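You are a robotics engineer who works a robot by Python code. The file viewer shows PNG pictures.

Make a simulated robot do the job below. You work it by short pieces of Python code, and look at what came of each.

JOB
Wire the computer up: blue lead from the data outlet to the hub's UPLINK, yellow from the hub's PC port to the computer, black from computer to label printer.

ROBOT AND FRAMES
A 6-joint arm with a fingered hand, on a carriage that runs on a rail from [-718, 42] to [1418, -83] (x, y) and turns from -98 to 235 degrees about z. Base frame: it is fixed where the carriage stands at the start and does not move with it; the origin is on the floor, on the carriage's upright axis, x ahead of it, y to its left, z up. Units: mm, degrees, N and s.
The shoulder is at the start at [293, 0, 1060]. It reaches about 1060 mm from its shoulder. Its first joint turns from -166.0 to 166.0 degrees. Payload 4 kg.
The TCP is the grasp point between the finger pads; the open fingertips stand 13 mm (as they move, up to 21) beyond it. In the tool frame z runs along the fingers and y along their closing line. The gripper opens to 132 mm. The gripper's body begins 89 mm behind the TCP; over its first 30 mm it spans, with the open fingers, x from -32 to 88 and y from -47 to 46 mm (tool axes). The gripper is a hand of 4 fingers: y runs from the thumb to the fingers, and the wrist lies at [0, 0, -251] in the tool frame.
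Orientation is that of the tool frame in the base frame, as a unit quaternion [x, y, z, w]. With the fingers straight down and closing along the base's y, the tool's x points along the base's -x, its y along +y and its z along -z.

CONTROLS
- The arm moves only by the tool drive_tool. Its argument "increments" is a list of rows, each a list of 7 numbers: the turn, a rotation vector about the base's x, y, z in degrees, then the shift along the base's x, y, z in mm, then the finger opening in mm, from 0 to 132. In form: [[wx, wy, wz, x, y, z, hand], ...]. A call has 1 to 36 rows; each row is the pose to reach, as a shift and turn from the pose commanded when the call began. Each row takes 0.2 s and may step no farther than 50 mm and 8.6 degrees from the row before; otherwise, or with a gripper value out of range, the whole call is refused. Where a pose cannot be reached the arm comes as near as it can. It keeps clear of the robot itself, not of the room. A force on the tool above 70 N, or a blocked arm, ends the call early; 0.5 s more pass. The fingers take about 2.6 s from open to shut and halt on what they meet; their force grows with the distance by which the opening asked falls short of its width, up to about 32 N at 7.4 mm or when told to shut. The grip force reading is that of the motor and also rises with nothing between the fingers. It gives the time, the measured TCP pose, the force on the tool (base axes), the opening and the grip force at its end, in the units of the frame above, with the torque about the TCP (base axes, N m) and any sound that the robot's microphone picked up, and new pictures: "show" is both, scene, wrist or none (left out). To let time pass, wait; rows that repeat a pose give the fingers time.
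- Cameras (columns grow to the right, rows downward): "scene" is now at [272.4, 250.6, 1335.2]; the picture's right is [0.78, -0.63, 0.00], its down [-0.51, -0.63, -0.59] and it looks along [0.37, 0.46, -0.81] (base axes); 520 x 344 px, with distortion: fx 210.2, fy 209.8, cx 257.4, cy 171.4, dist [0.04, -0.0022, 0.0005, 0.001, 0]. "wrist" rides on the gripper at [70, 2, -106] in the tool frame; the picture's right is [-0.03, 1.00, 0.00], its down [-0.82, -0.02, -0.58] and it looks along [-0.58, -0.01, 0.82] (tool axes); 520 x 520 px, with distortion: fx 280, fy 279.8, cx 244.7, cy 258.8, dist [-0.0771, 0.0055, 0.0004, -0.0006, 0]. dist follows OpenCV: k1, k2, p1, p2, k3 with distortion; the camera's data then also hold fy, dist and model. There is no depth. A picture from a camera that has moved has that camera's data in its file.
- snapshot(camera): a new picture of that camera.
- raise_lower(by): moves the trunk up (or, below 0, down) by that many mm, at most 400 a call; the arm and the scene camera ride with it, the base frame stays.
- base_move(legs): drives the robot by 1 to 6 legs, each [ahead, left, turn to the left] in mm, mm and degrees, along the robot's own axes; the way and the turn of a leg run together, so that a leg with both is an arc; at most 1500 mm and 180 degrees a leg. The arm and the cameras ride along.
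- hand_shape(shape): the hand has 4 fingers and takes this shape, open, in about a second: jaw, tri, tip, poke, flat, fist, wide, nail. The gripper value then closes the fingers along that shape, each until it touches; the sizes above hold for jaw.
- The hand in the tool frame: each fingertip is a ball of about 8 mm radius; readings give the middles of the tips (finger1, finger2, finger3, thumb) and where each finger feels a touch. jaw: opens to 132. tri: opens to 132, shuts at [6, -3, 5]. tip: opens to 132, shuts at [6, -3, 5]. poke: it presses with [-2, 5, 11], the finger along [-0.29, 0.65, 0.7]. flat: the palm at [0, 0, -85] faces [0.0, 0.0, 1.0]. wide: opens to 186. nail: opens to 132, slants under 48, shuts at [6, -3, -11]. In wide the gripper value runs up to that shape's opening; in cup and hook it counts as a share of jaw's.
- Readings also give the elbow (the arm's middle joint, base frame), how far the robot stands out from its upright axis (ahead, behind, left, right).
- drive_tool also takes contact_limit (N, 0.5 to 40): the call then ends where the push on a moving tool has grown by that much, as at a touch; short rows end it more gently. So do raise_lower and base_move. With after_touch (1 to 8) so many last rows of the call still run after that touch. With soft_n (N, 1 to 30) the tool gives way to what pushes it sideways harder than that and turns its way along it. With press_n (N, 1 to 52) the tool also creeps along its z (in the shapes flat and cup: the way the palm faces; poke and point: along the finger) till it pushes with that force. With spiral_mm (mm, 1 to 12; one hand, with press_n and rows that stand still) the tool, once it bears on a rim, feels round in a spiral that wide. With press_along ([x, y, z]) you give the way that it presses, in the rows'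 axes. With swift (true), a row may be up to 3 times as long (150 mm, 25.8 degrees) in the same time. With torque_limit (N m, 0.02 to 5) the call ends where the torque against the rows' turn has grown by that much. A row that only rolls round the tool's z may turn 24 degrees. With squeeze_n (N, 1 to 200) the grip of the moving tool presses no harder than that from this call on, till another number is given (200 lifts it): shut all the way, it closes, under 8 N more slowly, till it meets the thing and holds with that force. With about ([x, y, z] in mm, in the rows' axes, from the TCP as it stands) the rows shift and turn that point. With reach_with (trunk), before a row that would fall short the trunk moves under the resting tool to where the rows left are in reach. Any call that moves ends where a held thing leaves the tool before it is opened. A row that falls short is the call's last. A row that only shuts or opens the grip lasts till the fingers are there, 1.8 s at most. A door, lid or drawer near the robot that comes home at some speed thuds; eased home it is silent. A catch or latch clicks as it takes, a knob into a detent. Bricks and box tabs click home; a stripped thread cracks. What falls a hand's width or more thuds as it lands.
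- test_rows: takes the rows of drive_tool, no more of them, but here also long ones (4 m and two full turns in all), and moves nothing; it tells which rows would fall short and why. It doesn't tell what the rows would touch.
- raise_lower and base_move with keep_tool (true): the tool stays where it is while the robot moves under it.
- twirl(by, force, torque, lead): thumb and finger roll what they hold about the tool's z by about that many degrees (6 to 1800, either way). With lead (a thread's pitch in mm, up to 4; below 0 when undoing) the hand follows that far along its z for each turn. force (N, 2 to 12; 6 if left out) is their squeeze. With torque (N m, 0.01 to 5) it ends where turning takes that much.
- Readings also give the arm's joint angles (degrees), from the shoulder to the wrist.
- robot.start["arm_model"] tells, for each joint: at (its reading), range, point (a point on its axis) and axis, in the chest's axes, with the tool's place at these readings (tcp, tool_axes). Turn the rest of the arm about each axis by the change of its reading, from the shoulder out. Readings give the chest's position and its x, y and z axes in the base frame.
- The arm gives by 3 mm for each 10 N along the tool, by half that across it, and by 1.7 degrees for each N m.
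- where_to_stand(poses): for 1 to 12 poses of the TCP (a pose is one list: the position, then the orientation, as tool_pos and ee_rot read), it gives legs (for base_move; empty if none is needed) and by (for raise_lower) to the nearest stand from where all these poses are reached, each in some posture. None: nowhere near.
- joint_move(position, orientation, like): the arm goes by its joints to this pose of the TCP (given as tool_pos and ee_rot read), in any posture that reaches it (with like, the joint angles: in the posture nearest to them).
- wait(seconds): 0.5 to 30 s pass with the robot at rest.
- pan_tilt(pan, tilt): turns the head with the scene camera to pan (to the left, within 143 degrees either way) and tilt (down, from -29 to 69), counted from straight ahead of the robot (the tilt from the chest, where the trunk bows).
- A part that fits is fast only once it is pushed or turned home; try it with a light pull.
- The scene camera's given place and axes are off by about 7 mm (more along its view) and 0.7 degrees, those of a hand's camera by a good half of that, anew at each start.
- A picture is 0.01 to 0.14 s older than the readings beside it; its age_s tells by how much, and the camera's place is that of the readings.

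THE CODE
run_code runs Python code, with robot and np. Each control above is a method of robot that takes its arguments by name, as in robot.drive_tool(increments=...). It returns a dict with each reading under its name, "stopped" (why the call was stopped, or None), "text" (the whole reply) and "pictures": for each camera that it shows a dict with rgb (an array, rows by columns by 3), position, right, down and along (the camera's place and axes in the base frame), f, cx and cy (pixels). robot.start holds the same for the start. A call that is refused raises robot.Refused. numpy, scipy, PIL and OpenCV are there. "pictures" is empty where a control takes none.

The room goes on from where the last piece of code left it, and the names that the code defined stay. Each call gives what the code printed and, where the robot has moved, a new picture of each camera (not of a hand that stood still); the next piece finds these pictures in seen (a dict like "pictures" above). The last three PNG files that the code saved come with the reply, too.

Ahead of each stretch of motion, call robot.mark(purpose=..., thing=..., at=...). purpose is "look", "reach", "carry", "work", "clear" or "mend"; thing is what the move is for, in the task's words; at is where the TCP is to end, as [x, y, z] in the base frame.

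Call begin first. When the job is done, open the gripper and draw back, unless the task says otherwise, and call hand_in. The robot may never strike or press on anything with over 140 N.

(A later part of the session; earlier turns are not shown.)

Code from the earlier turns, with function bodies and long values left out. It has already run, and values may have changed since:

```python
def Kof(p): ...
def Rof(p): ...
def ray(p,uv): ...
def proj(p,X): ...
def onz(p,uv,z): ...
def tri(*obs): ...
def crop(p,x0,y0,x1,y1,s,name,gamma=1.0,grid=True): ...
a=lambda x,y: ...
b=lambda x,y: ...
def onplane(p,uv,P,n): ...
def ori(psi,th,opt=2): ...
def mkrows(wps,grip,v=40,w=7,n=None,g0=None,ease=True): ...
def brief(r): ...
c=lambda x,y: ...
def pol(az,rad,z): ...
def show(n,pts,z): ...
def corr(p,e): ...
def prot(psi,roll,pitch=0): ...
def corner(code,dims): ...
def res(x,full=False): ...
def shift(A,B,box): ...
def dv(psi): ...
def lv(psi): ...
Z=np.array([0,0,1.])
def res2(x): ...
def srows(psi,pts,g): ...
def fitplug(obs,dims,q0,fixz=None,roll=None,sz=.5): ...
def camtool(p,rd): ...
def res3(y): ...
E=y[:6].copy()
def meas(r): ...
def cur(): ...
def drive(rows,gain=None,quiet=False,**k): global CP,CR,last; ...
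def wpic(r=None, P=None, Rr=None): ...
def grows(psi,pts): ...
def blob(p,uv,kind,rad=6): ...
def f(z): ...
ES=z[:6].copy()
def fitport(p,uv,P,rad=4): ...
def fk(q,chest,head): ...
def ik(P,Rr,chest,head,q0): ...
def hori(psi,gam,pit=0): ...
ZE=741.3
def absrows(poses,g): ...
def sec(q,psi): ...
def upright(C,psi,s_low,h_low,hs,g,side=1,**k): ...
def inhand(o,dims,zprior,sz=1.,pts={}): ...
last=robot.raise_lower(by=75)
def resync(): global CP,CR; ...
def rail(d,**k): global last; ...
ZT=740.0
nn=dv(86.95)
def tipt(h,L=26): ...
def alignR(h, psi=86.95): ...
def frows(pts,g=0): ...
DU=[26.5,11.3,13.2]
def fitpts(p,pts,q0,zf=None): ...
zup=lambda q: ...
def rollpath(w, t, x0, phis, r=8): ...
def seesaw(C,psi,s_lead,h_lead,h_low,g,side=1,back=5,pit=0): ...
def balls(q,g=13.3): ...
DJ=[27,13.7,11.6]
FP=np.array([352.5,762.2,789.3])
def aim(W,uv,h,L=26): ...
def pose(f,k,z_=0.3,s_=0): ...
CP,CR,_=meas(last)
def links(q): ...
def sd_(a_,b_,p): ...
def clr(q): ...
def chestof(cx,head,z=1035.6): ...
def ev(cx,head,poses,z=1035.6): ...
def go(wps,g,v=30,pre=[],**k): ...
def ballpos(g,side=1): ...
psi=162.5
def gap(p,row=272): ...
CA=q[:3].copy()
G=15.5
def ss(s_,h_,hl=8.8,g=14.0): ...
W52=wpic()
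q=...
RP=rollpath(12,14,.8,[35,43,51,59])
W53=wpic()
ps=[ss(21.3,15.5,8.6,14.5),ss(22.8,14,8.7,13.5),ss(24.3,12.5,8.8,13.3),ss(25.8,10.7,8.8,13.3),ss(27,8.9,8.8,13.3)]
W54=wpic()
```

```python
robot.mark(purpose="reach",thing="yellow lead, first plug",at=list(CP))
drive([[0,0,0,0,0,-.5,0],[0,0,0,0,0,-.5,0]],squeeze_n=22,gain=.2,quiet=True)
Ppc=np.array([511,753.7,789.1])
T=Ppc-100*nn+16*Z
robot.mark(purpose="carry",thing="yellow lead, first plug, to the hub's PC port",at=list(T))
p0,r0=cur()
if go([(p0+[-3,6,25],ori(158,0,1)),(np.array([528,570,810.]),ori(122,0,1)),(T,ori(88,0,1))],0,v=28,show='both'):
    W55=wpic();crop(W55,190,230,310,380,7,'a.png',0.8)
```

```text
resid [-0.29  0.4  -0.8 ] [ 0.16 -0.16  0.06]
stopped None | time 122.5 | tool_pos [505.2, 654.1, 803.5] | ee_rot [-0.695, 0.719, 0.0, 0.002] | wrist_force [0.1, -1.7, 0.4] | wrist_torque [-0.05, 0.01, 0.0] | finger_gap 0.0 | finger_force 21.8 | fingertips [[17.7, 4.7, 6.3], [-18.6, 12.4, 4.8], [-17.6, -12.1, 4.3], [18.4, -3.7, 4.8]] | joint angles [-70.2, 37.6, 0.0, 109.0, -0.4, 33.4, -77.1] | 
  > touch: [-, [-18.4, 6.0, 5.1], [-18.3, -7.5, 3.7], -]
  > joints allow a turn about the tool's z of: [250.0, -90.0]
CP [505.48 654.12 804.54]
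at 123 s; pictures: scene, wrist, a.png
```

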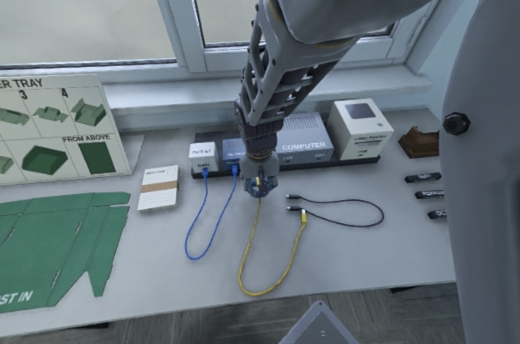

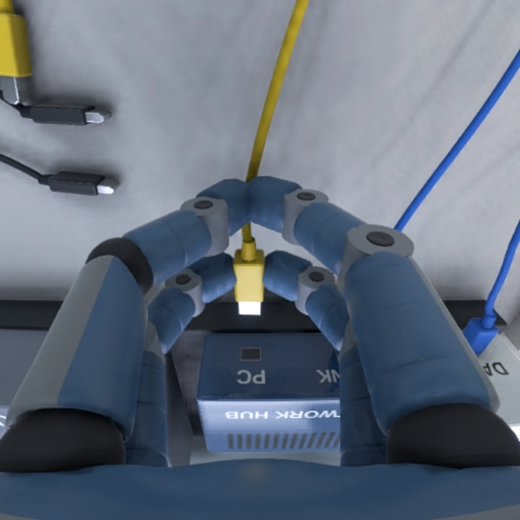

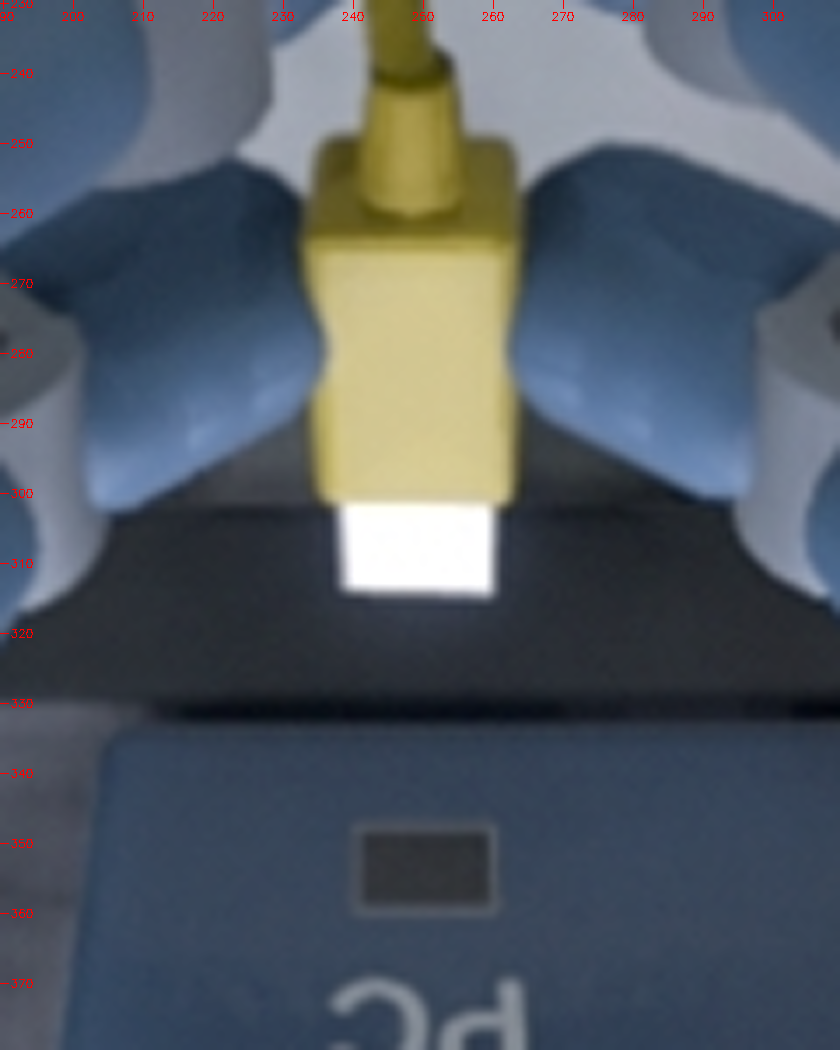

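```python
def rj(RRT,RLT,FRT,FLT,RRB,RLB,TR,TL,zp=8.2,sz=1):
    return inhand(dict(RRT=RRT,RLT=RLT,FRT=FRT,FLT=FLT,RRB=RRB,RLB=RLB),DJ,zp,sz,pts={(26,-5.85,2.8):TR,(26,5.85,2.8):TL})
pts=[(232.8,264),(264.3,263.5),(234.7,301.5),(263.2,301.7),(234.7,249),(263.3,249),(238.3,314.3),(260.3,314.8)]
hy=rj(*pts);rj(*pts,sz=5)
print(onplane(corr(W55,E),(250.3,353.5),FP,nn))
```

```text
in hand: centre [-23.05  -0.94   7.24] yaw,roll,pitch [-0.35  1.68 -3.36] rms 1.35
in hand: centre [-22.05  -0.94   6.02] yaw,roll,pitch [-0.35  1.68 -3.97] rms 1.31
[509.92 753.81 788.88]
at 123 s; pictures: none, as the robot has not moved
```

```python
H=hy.copy();H[4]=1.0;H[5]=-3.5
Pp=np.array([510.1,753.8,789.0]);Ri=alignR(H)
T=Pp-11*nn-Ri.apply(tipt(hy))
if go([(T,Ri)],0,v=16):
    W56=wpic();crop(W56,200,270,300,350,10,'a.png',0.8)
```

```text
resid [0.53 0.81 0.58] [-0.07 -0.2   0.31]
stopped None | time 124.2 | tool_pos [506.8, 694.4, 795.5] | ee_rot [-0.692, 0.721, 0.013, 0.029] | wrist_force [-0.1, -0.4, 0.3] | wrist_torque [0.02, -0.02, -0.02] | finger_gap 0.0 | finger_force 21.8 | fingertips [[17.7, 4.7, 6.3], [-18.6, 12.4, 4.8], [-17.6, -12.1, 4.3], [18.4, -3.7, 4.8]] | joint angles [-70.1, 40.8, 0.0, 104.2, -3.5, 31.9, -74.3] | 
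  > touch: [-, [-18.2, 6.7, 5.2], [-18.5, -7.1, 3.8], -]
  > joints allow a turn about the tool's z of: [240.0, -90.0]
CP [506.12 693.68 794.89]
at 124 s; pictures: scene, wrist, a.png
```

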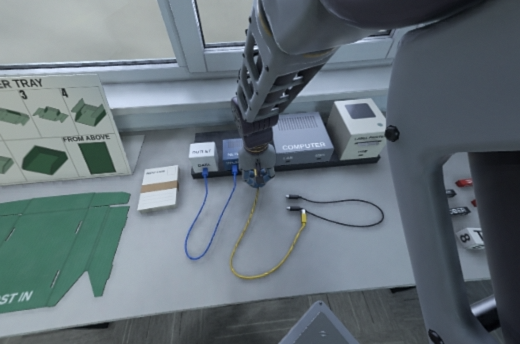

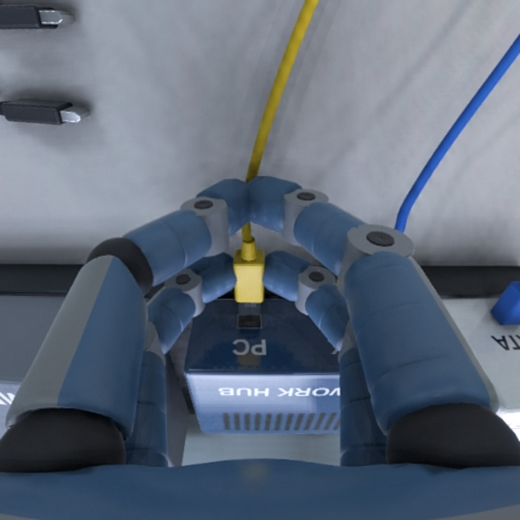

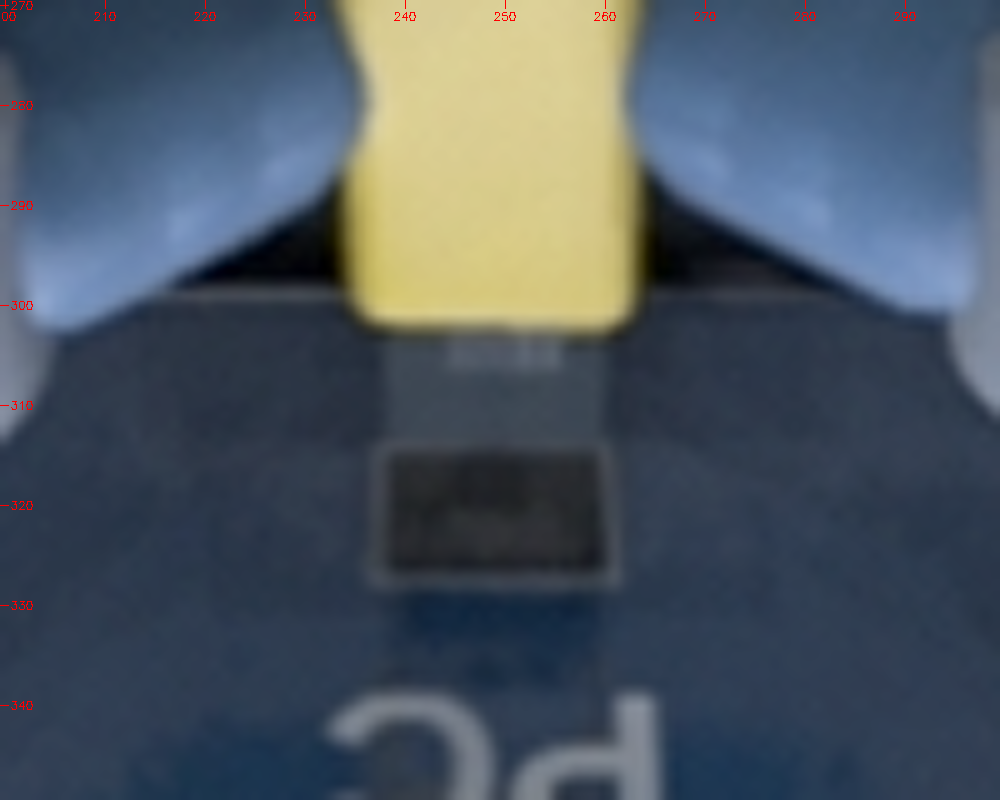

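```python
f_,s_,z_=aim(W56,(249.1,320.6),hy)
z_=np.clip(z_*.6,-.8,.8)
robot.mark(purpose="work",thing="yellow lead: plug into the hub's PC port",at=list(CP+23*nn))
drive(frows([(k,s_,z_) for k in(4,7,9,11,13,15,17)]),contact_limit=6,gain=.1)
W57=wpic();crop(W57,200,270,300,350,10,'a.png',0.6);print('tip',(CP+CR.apply(tipt(hy))-FP)@nn)
```

```text
port [510.34 753.79 788.08] tip [509.58 743.02 789.13] ahead,right,up 10.794969533176957 0.18629114889928242 -1.0511665551014175
resid [ 0.06 -2.01  1.17] [-0.05 -0.14  0.21]
stopped None | time 126.1 | tool_pos [506.7, 708.5, 795.6] | ee_rot [-0.692, 0.721, 0.013, 0.029] | wrist_force [-0.8, -3.5, -0.6] | wrist_torque [-0.02, -0.03, 0.06] | finger_gap 0.0 | finger_force 22.2 | fingertips [[17.7, 4.7, 6.3], [-18.6, 12.4, 4.8], [-17.6, -12.1, 4.3], [18.4, -3.7, 4.8]] | joint angles [-69.7, 42.2, 0.0, 101.2, -3.3, 33.5, -74.9] | 
  > touch: [-, [-17.4, 7.3, 5.5], [-17.8, -7.0, 4.1], -]
  > joints allow a turn about the tool's z of: [240.0, -90.0]
CP [507.22 710.45 794.37]
tip 6.0040235120501
at 126 s; pictures: scene, wrist, a.png
```

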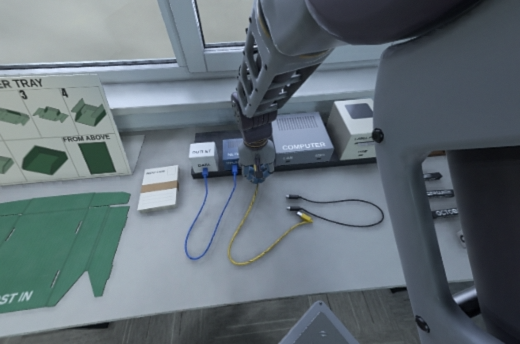

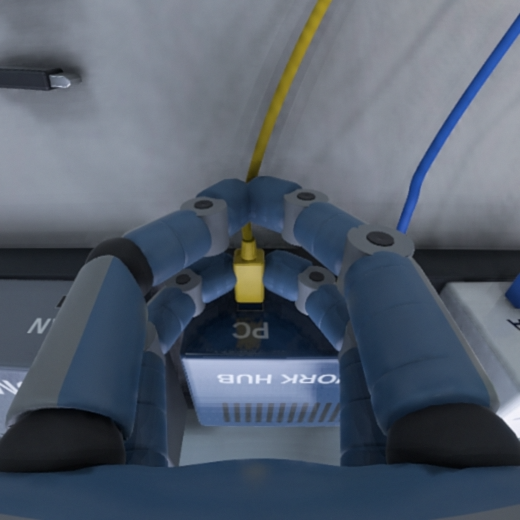

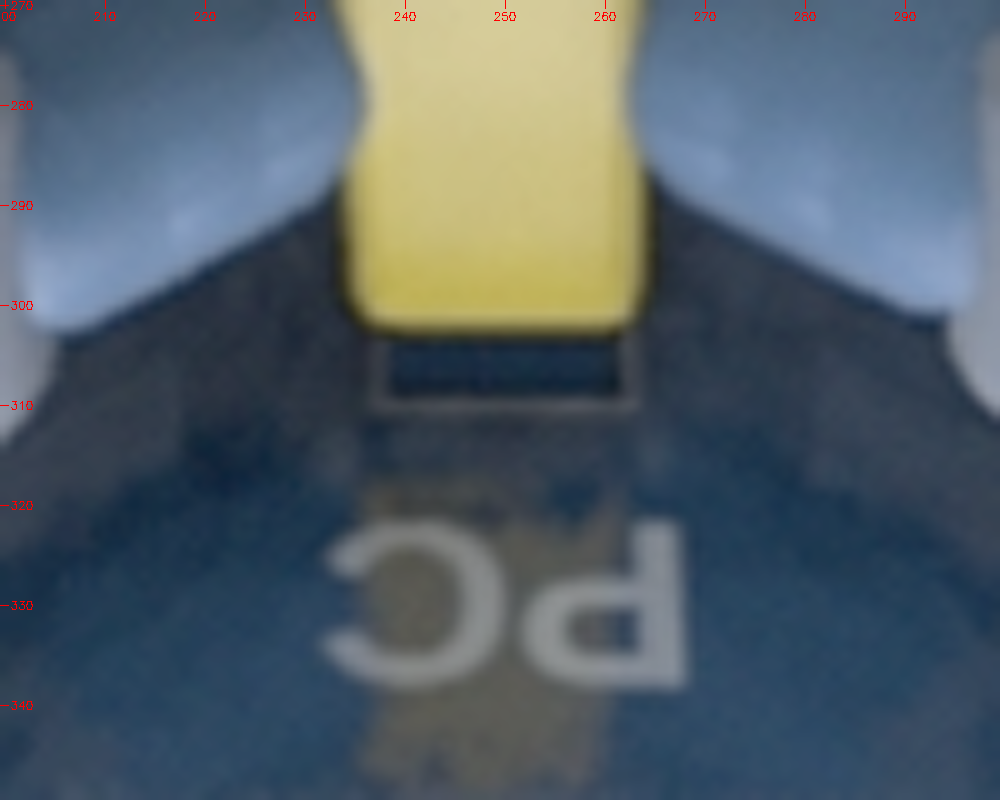

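```python
drive(frows([(2,0,0),(4,0,0),(6,0,0),(8,0,0),(10,0,0),(11.5,0,0)]),contact_limit=18,gain=0)
W58=wpic();crop(W58,200,270,300,350,10,'a.png',0.6)
```

```text
resid [-1.03 -5.12 -0.66] [-0.27 -0.01 -0.01]
stopped None | time 127.5 | tool_pos [507.5, 716.8, 793.6] | ee_rot [-0.691, 0.722, 0.012, 0.027] | wrist_force [-0.3, -12.7, 2.9] | wrist_torque [0.05, -0.01, 0.01] | finger_gap 0.0 | finger_force 22.1 | fingertips [[17.7, 4.7, 6.3], [-18.6, 12.4, 4.8], [-17.6, -12.1, 4.3], [18.4, -3.7, 4.8]] | joint angles [-69.6, 43.1, 0.0, 99.3, -3.2, 34.8, -75.1] | 
  > touch: [-, [-17.8, 6.9, 4.3], [-18.0, -6.5, 3.2], -]
  > joints allow a turn about the tool's z of: [240.0, -90.0]
  > heard: snap
CP [507.83 721.93 794.37]
at 127 s; pictures: scene, wrist, a.png
```

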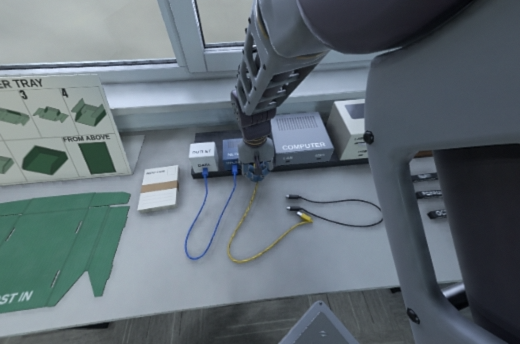

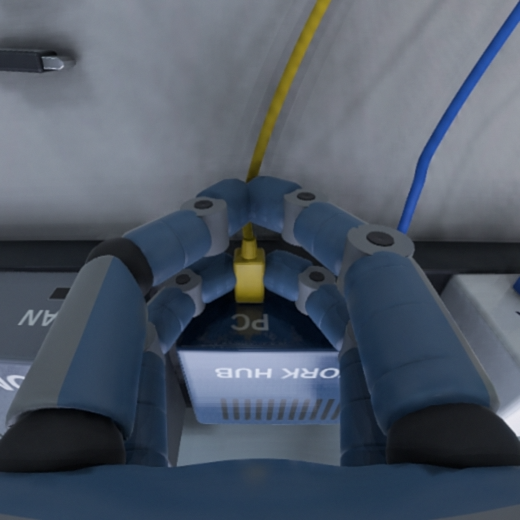

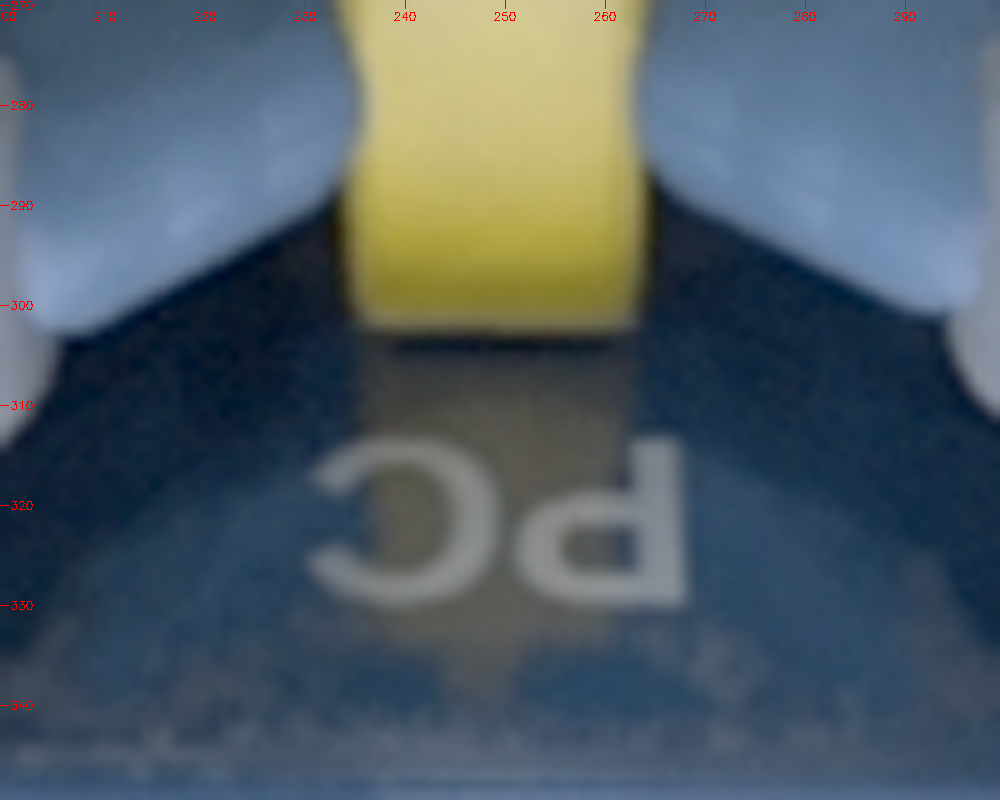

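```python
drive(frows([(-3,0,.3),(-6.3,0,.5),(-6.3,0,.5),(-6.3,0,.5)]),gain=0)
ok=last['wrist_force'][1]>-1.5
W59=wpic();crop(W59,200,270,300,350,6,'b.png',0.6)
S59=last['pictures']['scene'] if 'scene' in last['pictures'] else robot.snapshot(camera='scene')['pictures']['scene']
crop(S59,265,180,345,250,12,'a.png',0.8)
```

```text
resid [0.11 0.52 0.1 ] [ 0.13 -0.02  0.16]
stopped None | time 128.3 | tool_pos [507.4, 716.2, 794.8] | ee_rot [-0.692, 0.721, 0.014, 0.029] | wrist_force [0.4, 1.1, 0.7] | wrist_torque [-0.02, -0.02, -0.02] | finger_gap 0.0 | finger_force 21.9 | fingertips [[17.7, 4.7, 6.3], [-18.6, 12.4, 4.8], [-17.6, -12.1, 4.3], [18.4, -3.7, 4.8]] | joint angles [-69.6, 42.8, 0.0, 99.9, -3.3, 34.1, -75.0] | 
  > mean force: [0.07, 0.24, -0.03]
  > touch: [-, [-18.1, 7.5, 4.9], [-17.9, -7.6, 4.6], -]
  > joints allow a turn about the tool's z of: [240.0, -90.0]
CP [507.5  715.64 794.87]
at 128 s; pictures: scene, wrist, b.png, a.png
```

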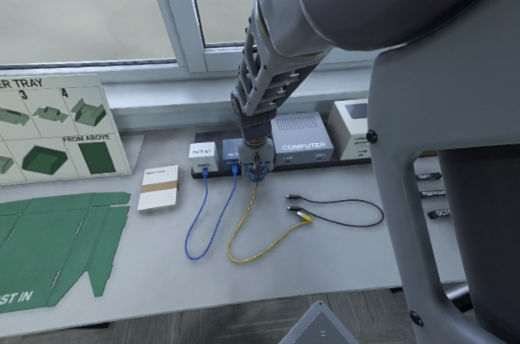

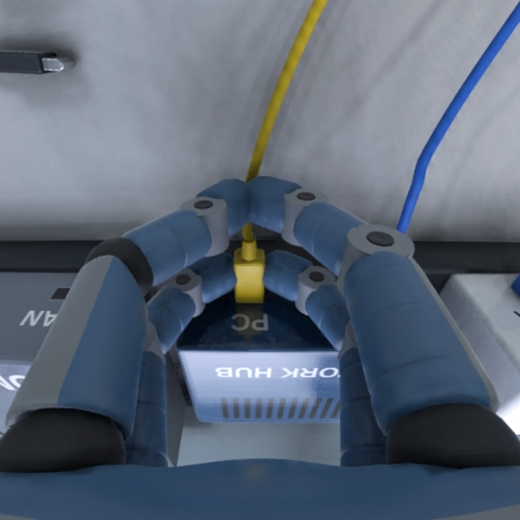

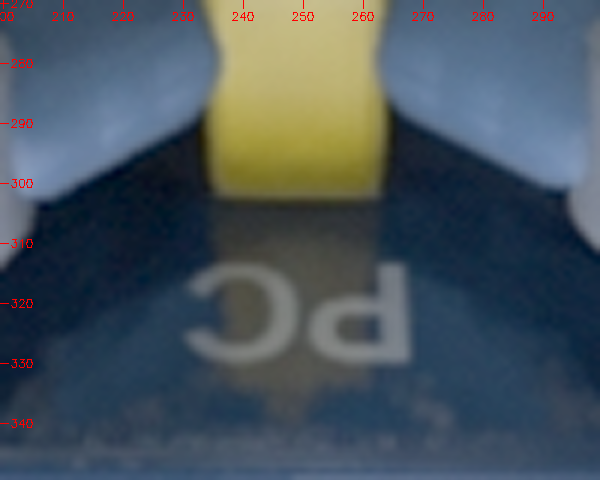

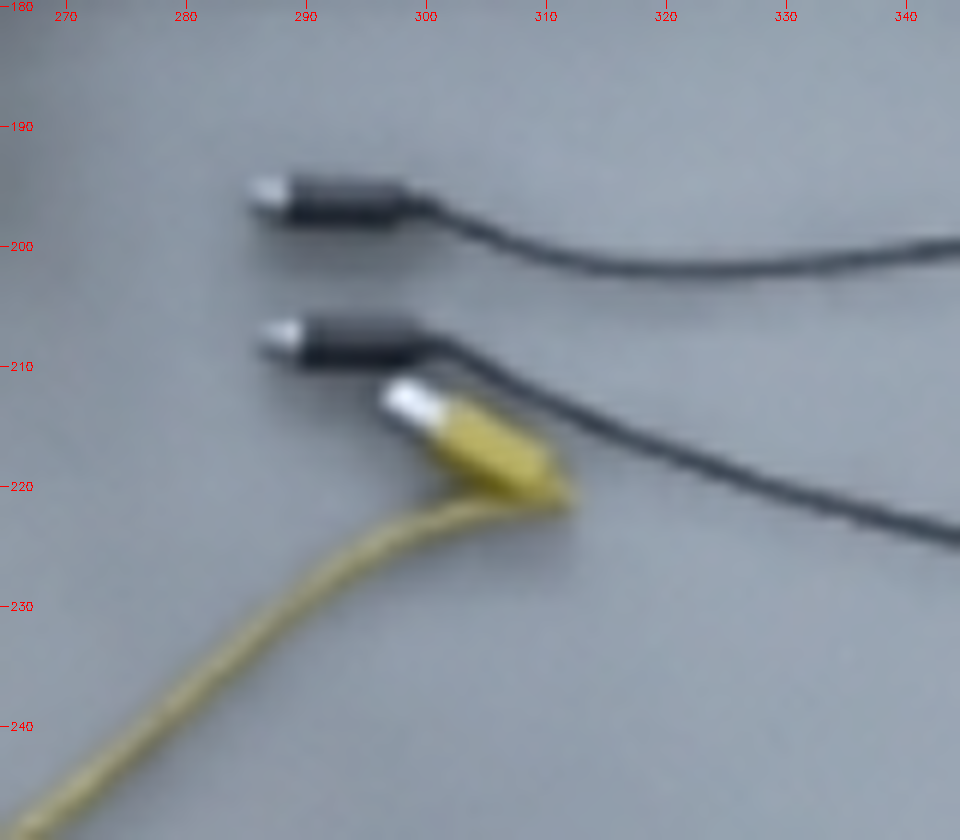

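```python
Sx=corr(S59,ES);off=np.array([1.16,1.05,0])
U,V=onz(Sx,(296.7,212),747),onz(Sx,(312,220.5),747);CB=onz(Sx,(305.5,216.8),747)+off;psi=np.degrees(np.arctan2(*(U-V)[1::-1]));print(CB,psi)
robot.mark(purpose="clear",thing="yellow lead at the hub's PC port",at=list(CP+40*Z-20*nn))
p0,r0=cur()
go([(p0-4*nn+20*Z,r0)],24,v=20,pre=frows([(0.5,0,0),(0.5,0,0)],24),quiet=True)
T=np.r_[CB[:2],788]-23*dv(psi)
robot.mark(purpose="reach",thing="yellow lead, second plug",at=list(T))
if go([(np.array([565,655,830.]),ori(108,0,1)),(T,ori(psi,0,1))],20,v=28):
    W60=wpic();crop(W60,150,130,350,330,5,'a.png',0.8)
```

```text
[623.62 571.93 747.  ] 137.74480383991147
resid [ 0.27 -2.29  1.01] [-0.15 -0.07 -0.2 ]
stopped None | time 132.9 | tool_pos [640.4, 553.6, 788.2] | ee_rot [0.932, -0.362, 0.001, 0.001] | wrist_force [-0.7, 0.6, -0.4] | wrist_torque [-0.01, 0.01, 0.02] | finger_gap 19.9 | finger_force 0.0 | fingertips [[17.4, 17.0, 5.3], [-18.9, 17.9, 4.9], [-17.8, -17.0, 6.2], [17.8, -17.9, 5.1]] | joint angles [-54.4, 31.3, 0.0, 127.8, -0.2, 21.0, -142.7] | 
  > joints allow a turn about the tool's z of: [310.0, -30.0]
CP [640.83 554.86 788.71]
at 133 s; pictures: scene, wrist, a.png
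```

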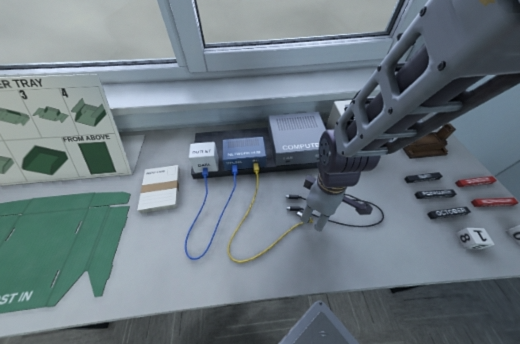

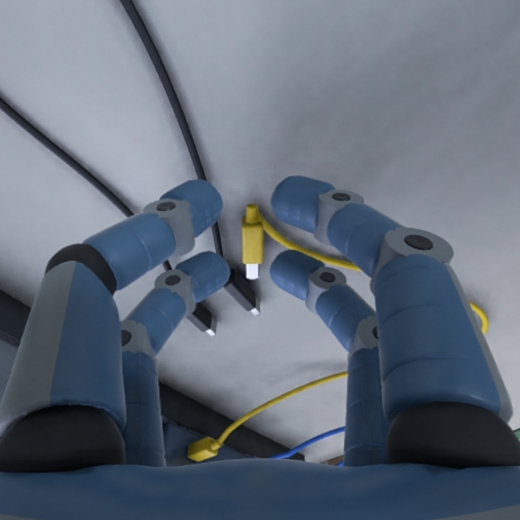

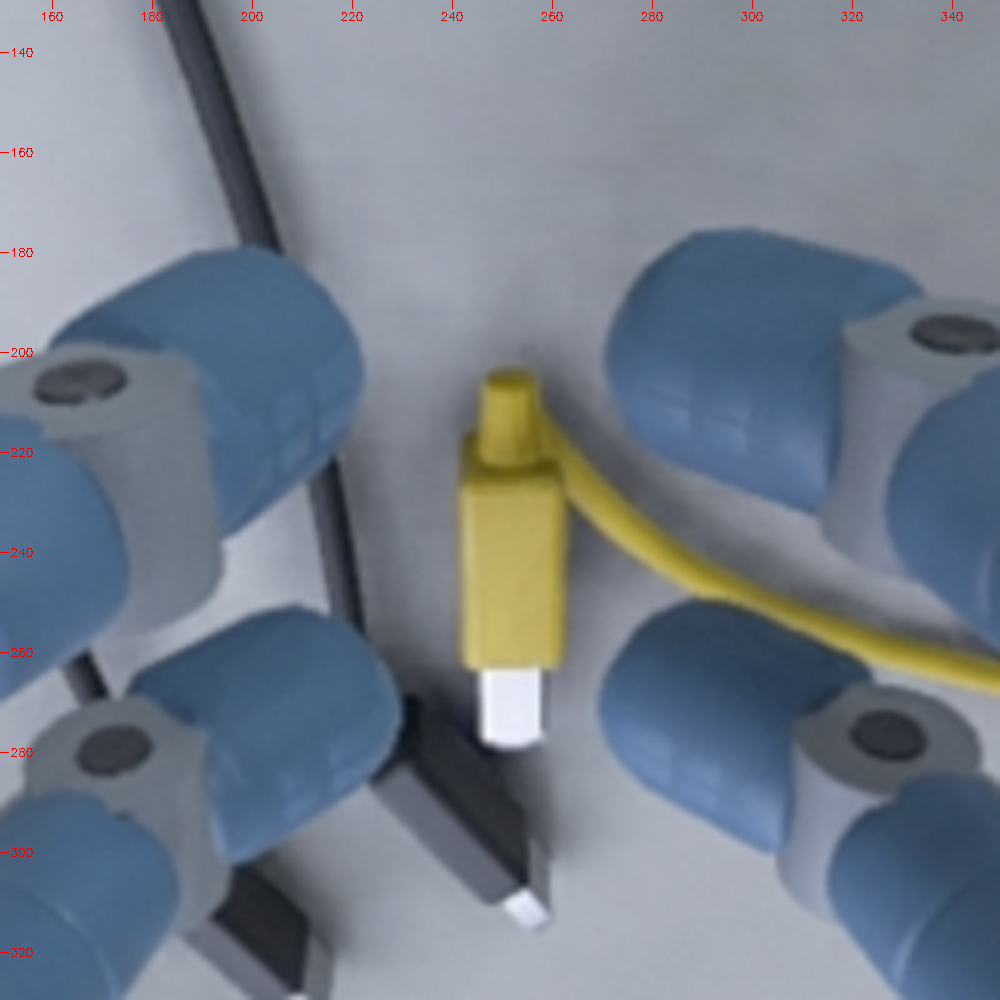

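```python
q=fitplug([(W60,dict(RRT=(241.5,225),RLT=(262.5,224.5),FRT=(242.3,263.5),FLT=(262,263.5)))],DU,[623,572,747,138,0,0],ZT+6.9,0)
pc=corr(W60,E)
for n,u,zz in[('cord',(275,236),744),('cord',(290,245),743),('black boot',(220,258),748),('black cord',(216,230),742)]:
    X=onz(pc,u,zz)-q[:3];print(n,X@dv(q[3]),X@lv(q[3]))
psi=q[3]
def pinch(C,psi,h,back=0,pit=0):
    Rr=hori(psi,0,pit);return np.r_[C[:2],ZE+h]-back*dv(psi)-Rr.apply([-18,0,5]),Rr
g1=pinch(q,psi,12.3,0,-15)
r_=go([(g1[0]+12*Z,g1[1]),g1],20,v=12,contact_limit=6,quiet=True)
if r_:
    brief(last)
    drive([[0,0,0,0,0,0,4]]*2,squeeze_n=14)
    W61=wpic();crop(W61,160,170,340,350,5,'a.png',0.8)
```

```text
fit [623.83 568.5  747.06 137.25   0.26   0.5 ] rms 0.6
cord -0.1617733121481589 14.37512873675523
cord 7.263209647649917 24.353555463283165
black boot 12.957966385973418 -20.23217250047898
black cord -3.990374929074182 -21.95655516040804
stopped None | time 134.8 | tool_pos [634.5, 557.9, 761.9] | ee_rot [0.922, -0.363, 0.122, 0.048] | wrist_force [0.3, -0.5, 0.5] | wrist_torque [0.02, 0.01, 0.0] | finger_gap 19.5 | finger_force 0.1 | fingertips [[17.4, 17.0, 5.3], [-18.9, 17.9, 4.9], [-18.3, -18.0, 4.9], [17.8, -17.9, 5.1]] | joint angles [-61.4, 38.8, 0.0, 119.7, -19.4, 33.8, -118.0] | 
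  > joints allow a turn about the tool's z of: [290.0, -50.0]
resid [-0.26  0.74 -0.59] [-0.03 -0.04 -0.16]
stopped None | time 136.2 | tool_pos [634.5, 557.8, 761.7] | ee_rot [0.922, -0.363, 0.122, 0.048] | wrist_force [0.5, -0.2, 1.3] | wrist_torque [0.0, -0.01, 0.01] | finger_gap 7.0 | finger_force 13.4 | fingertips [[17.2, 3.9, 2.2], [-17.3, 11.6, 4.6], [-18.0, -11.9, 5.0], [18.2, -7.6, 3.0]] | joint angles [-61.4, 38.8, 0.0, 119.7, -19.4, 33.8, -118.0] | 
  > mean force: [0.31, -0.2, 0.75]
  > touch: [-, [-19.4, 6.6, 5.4], [-18.2, -7.2, 4.9], -]
  > joints allow a turn about the tool's z of: [290.0, -50.0]
CP [635.49 558.02 762.81]
at 136 s; pictures: scene, wrist, a.png
```

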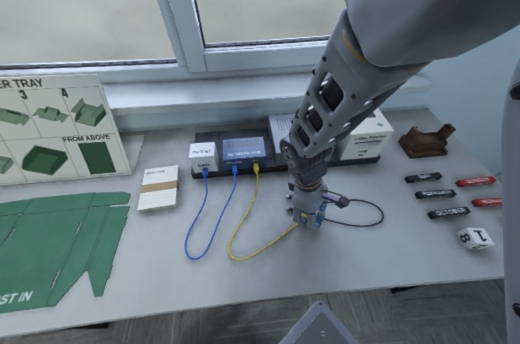

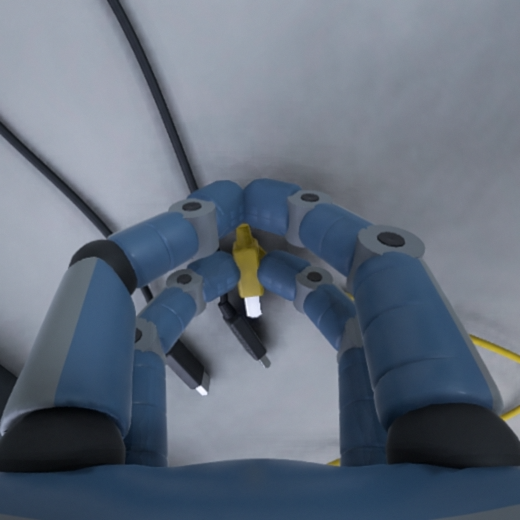

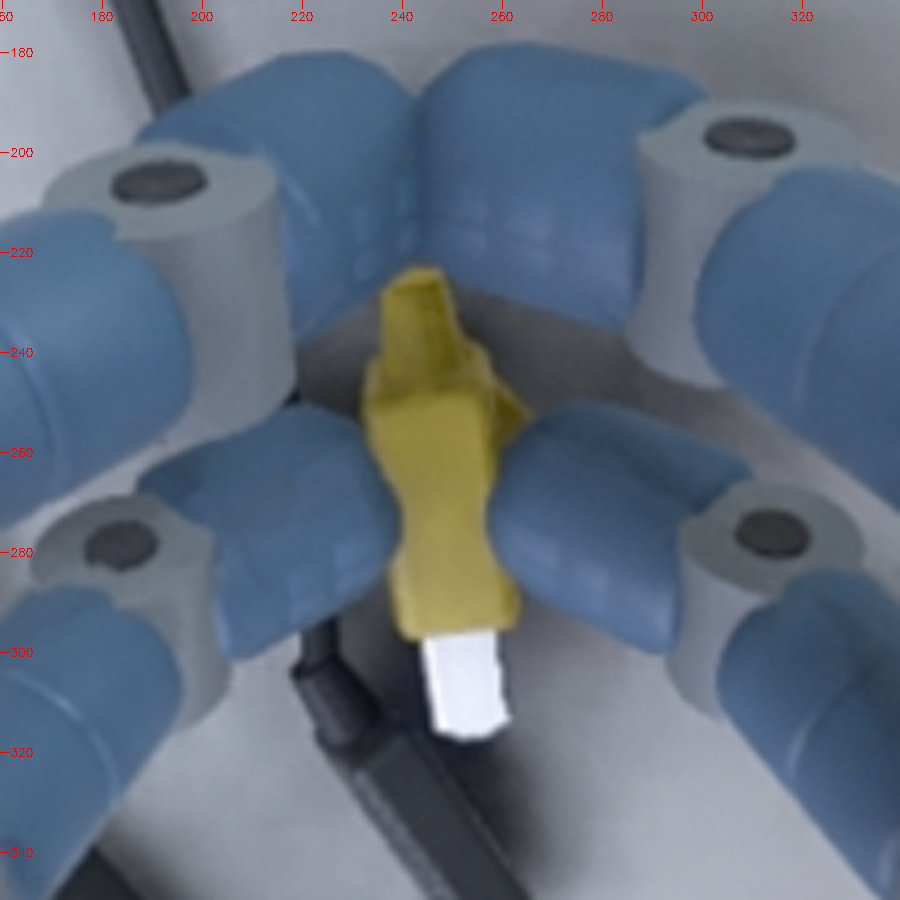

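```python
spot=np.array([668,522,0.]);g2=pinch(spot,40,12.3,0,-15)
robot.mark(purpose="carry",thing="yellow lead, second plug, to free table",at=list(g2[0]))
p0,r0=cur()
if go([(p0+[4,-8,30],hori(128,0,-15)),(g2[0]+[0,0,83],g2[1])],4,v=25,quiet=True):
    last=robot.raise_lower(by=-70,contact_limit=10);brief(last);resync();print(last['chest position'])
    W62=robot.snapshot(camera='wrist')['pictures']['wrist'];crop(W62,140,100,400,360,4,'a.png',0.8)
```

```text
stopped None | time 145.1 | tool_pos [655.7, 512.5, 775.7] | ee_rot [-0.34, 0.931, -0.045, -0.122] | wrist_force [0.0, 0.6, -0.5] | wrist_torque [0.01, 0.01, 0.01] | finger_gap 3.6 | finger_force 0.0 | fingertips [[18.4, 9.7, 4.9], [-18.5, 10.7, 6.4], [-18.1, -10.6, 5.9], [18.3, -10.3, 6.3]] | joint angles [-47.3, 25.3, 0.0, 127.5, 14.0, 40.0, -64.2] | 
  > touch: [-, [-18.4, 6.7, 5.1], [-18.3, -6.0, 5.4], -]
CP [655.78 512.73 775.71]
[613.4, 139.5, 968.0]
at 145 s; pictures: scene, wrist, a.png
```

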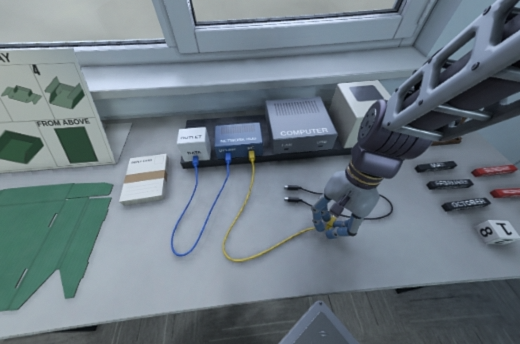

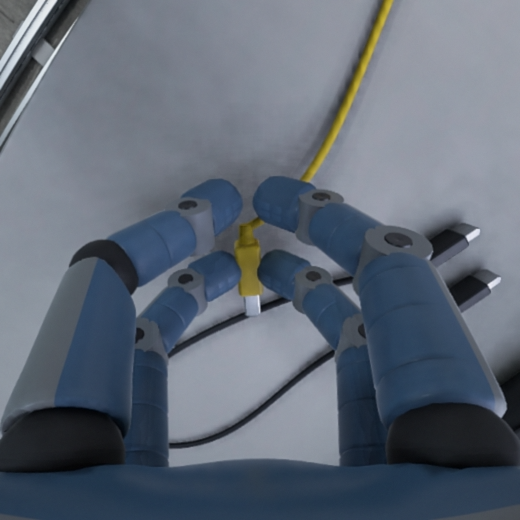

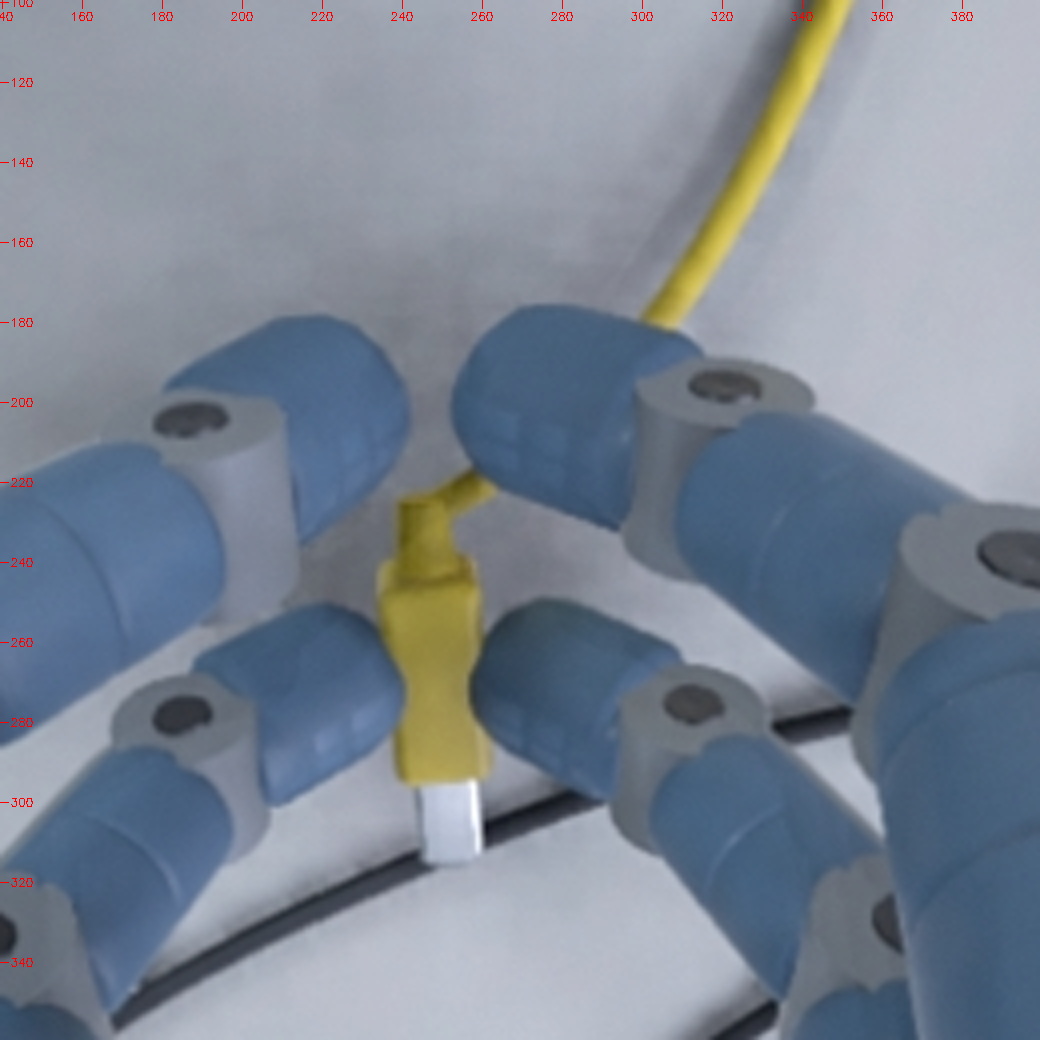

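```python
p0,r0=cur();dz=g2[0][2]+.3-p0[2]
hov=seesaw(spot,52,10,36,31,14)
pre=[[0,0,0,0,0,dz*.6,4],[0,0,0,0,0,dz,4],[0,0,0,0,0,dz,24],[0,0,0,0,0,dz,24]]
rows=pre+absrows([(p0+(dz+10)*Z,hori(41,0,-13)),(p0+(dz+20)*Z+[0,0,0],hori(45,3,-7)),(hov[0],hori(49,7,-2)),hov,hov],[24,24,24,24,15.5])
t=robot.test_rows(increments=rows)['text'];print(t.split('\n')[0])
if t.startswith('every'):
    drive(rows,gain=.4)
    W63=wpic();crop(W63,170,150,350,330,6,'a.png',0.8)
```

```text
every row is in reach
resid [-0.05  0.7   0.57] [ 0.19  0.01 -0.22]
stopped None | time 148.8 | tool_pos [658.1, 500.8, 780.0] | ee_rot [-0.435, 0.896, 0.075, -0.035] | wrist_force [0.1, 0.0, 0.2] | wrist_torque [0.01, 0.02, 0.03] | finger_gap 15.0 | finger_force 0.1 | fingertips [[17.9, 15.0, 4.7], [-18.3, 13.8, 5.2], [-18.7, -13.6, 5.1], [18.0, -15.1, 4.7]] | joint angles [-46.7, 17.5, 0.0, 140.3, 26.0, 19.9, -89.1] | 
  > joints allow a turn about the tool's z of: [260.0, -80.0]
CP [658.52 500.49 779.96]
at 149 s; pictures: scene, wrist, a.png
```

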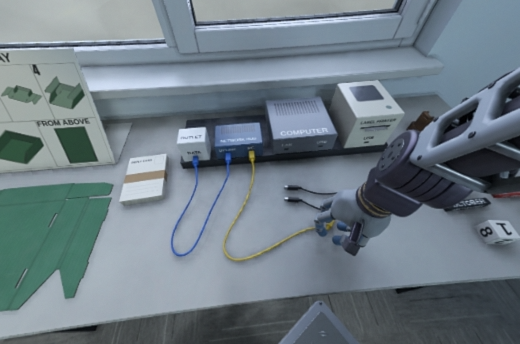

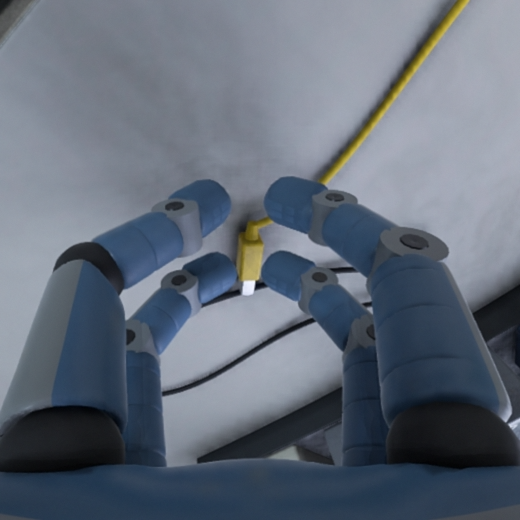

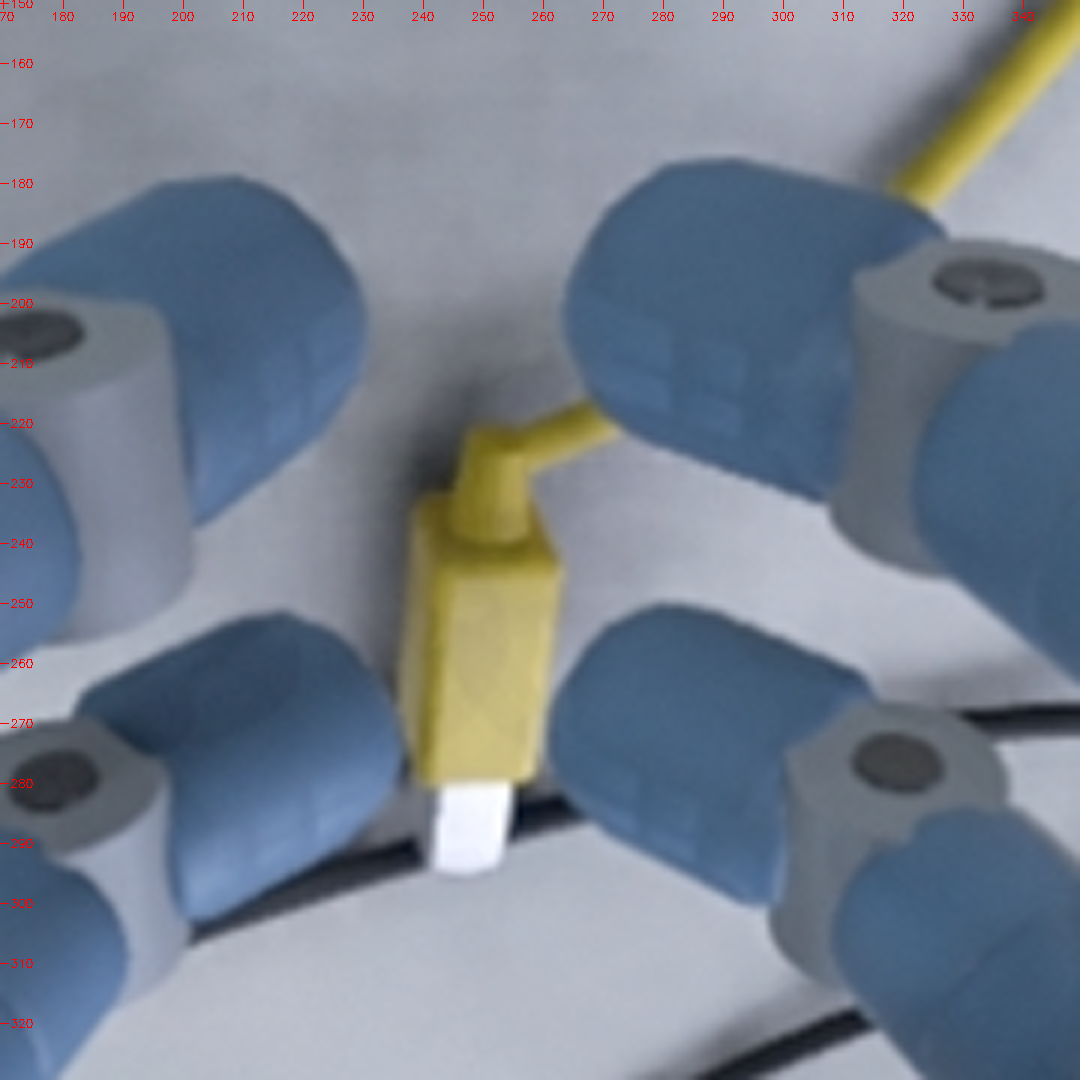

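```python
import inspect
q=fitplug([(W63,dict(RRT=(242,244.5),RLT=(263.3,244),FRT=(240,280.3),FLT=(259,279.5),RRB=(238,232.5)))],DU,[669,523,747,47,0,0],ZT+6.9,0)
print(q,CP)
crop(W63,190,200,310,320,7,'a.png',0.8)
```

```text
fit [672.66 526.23 746.84  47.68  -0.69  -0.86] rms 0.74
[672.66 526.23 746.84  47.68  -0.69  -0.86] [658.52 500.49 779.96]
at 149 s; pictures: a.png
```

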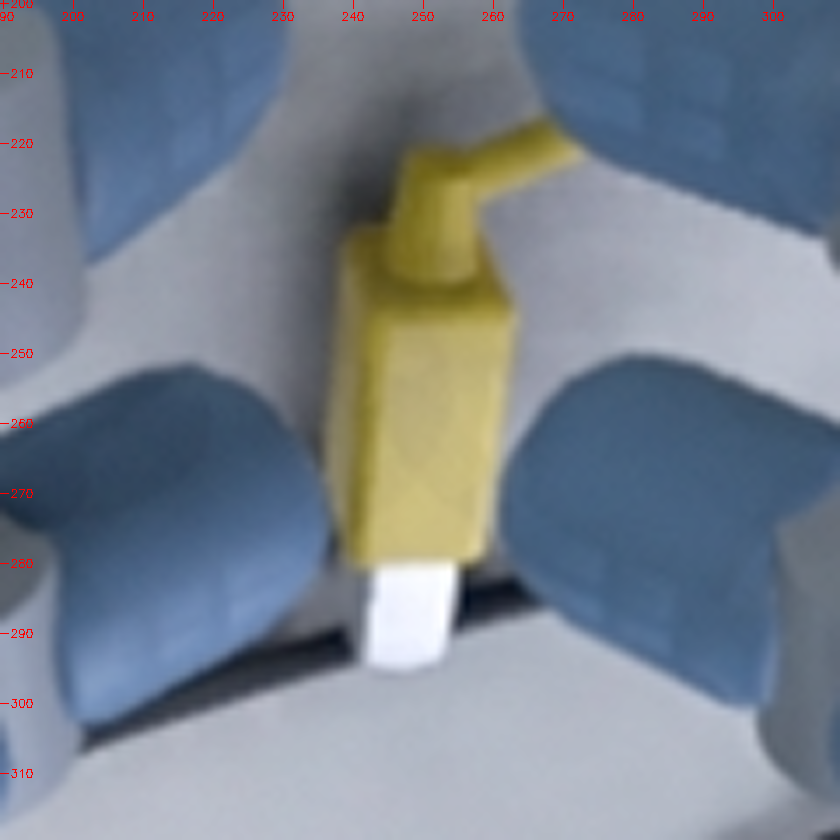

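```python
from PIL import Image
Image.fromarray(W63['rgb']).resize((1040,1040),Image.LANCZOS).save('a.png')
s=robot.snapshot(camera='scene');S=s['pictures']['scene']
Image.fromarray(S['rgb']).resize((1560,1032),Image.LANCZOS).save('b.png')
print(last['text'][:1500]);print(psi,CA,G)
```

```text
time: 148.8
tool_pos: [658.1, 500.8, 780.0]
ee_rot: [-0.435, 0.896, 0.075, -0.035]
wrist_force: [0.1, 0.0, 0.2]
wrist_torque: [0.01, 0.02, 0.03]
finger_gap: 15.0
finger_force: 0.1
shape: tip
fingertips: [[17.9, 15.0, 4.7], [-18.3, 13.8, 5.2], [-18.7, -13.6, 5.1], [18.0, -15.1, 4.7]]
joint angles: [-46.7, 17.5, 0.0, 140.3, 26.0, 19.9, -89.1]
elbow: [651.1, 297.9, 1359.9]
joints allow a turn about the tool's z of: [260.0, -80.0]
trunk travel left (down, up): [-281.0, 348.0]
robot x, y, heading: [336.2, -18.1, 30.1]
stands out: [1122.0, 1120.0, 858.0, 902.0]
chest position: [613.4, 139.5, 968.0]
chest axes: [[0.8636, 0.5042, 0.0], [-0.5042, 0.8636, 0.0], [0.0, 0.0, 1.0]]
head pan, tilt: [50.8, 53.8]
137.24735356783862 [545.41 501.89 746.71] 15.5
at 149 s; pictures: a.png, b.png
```

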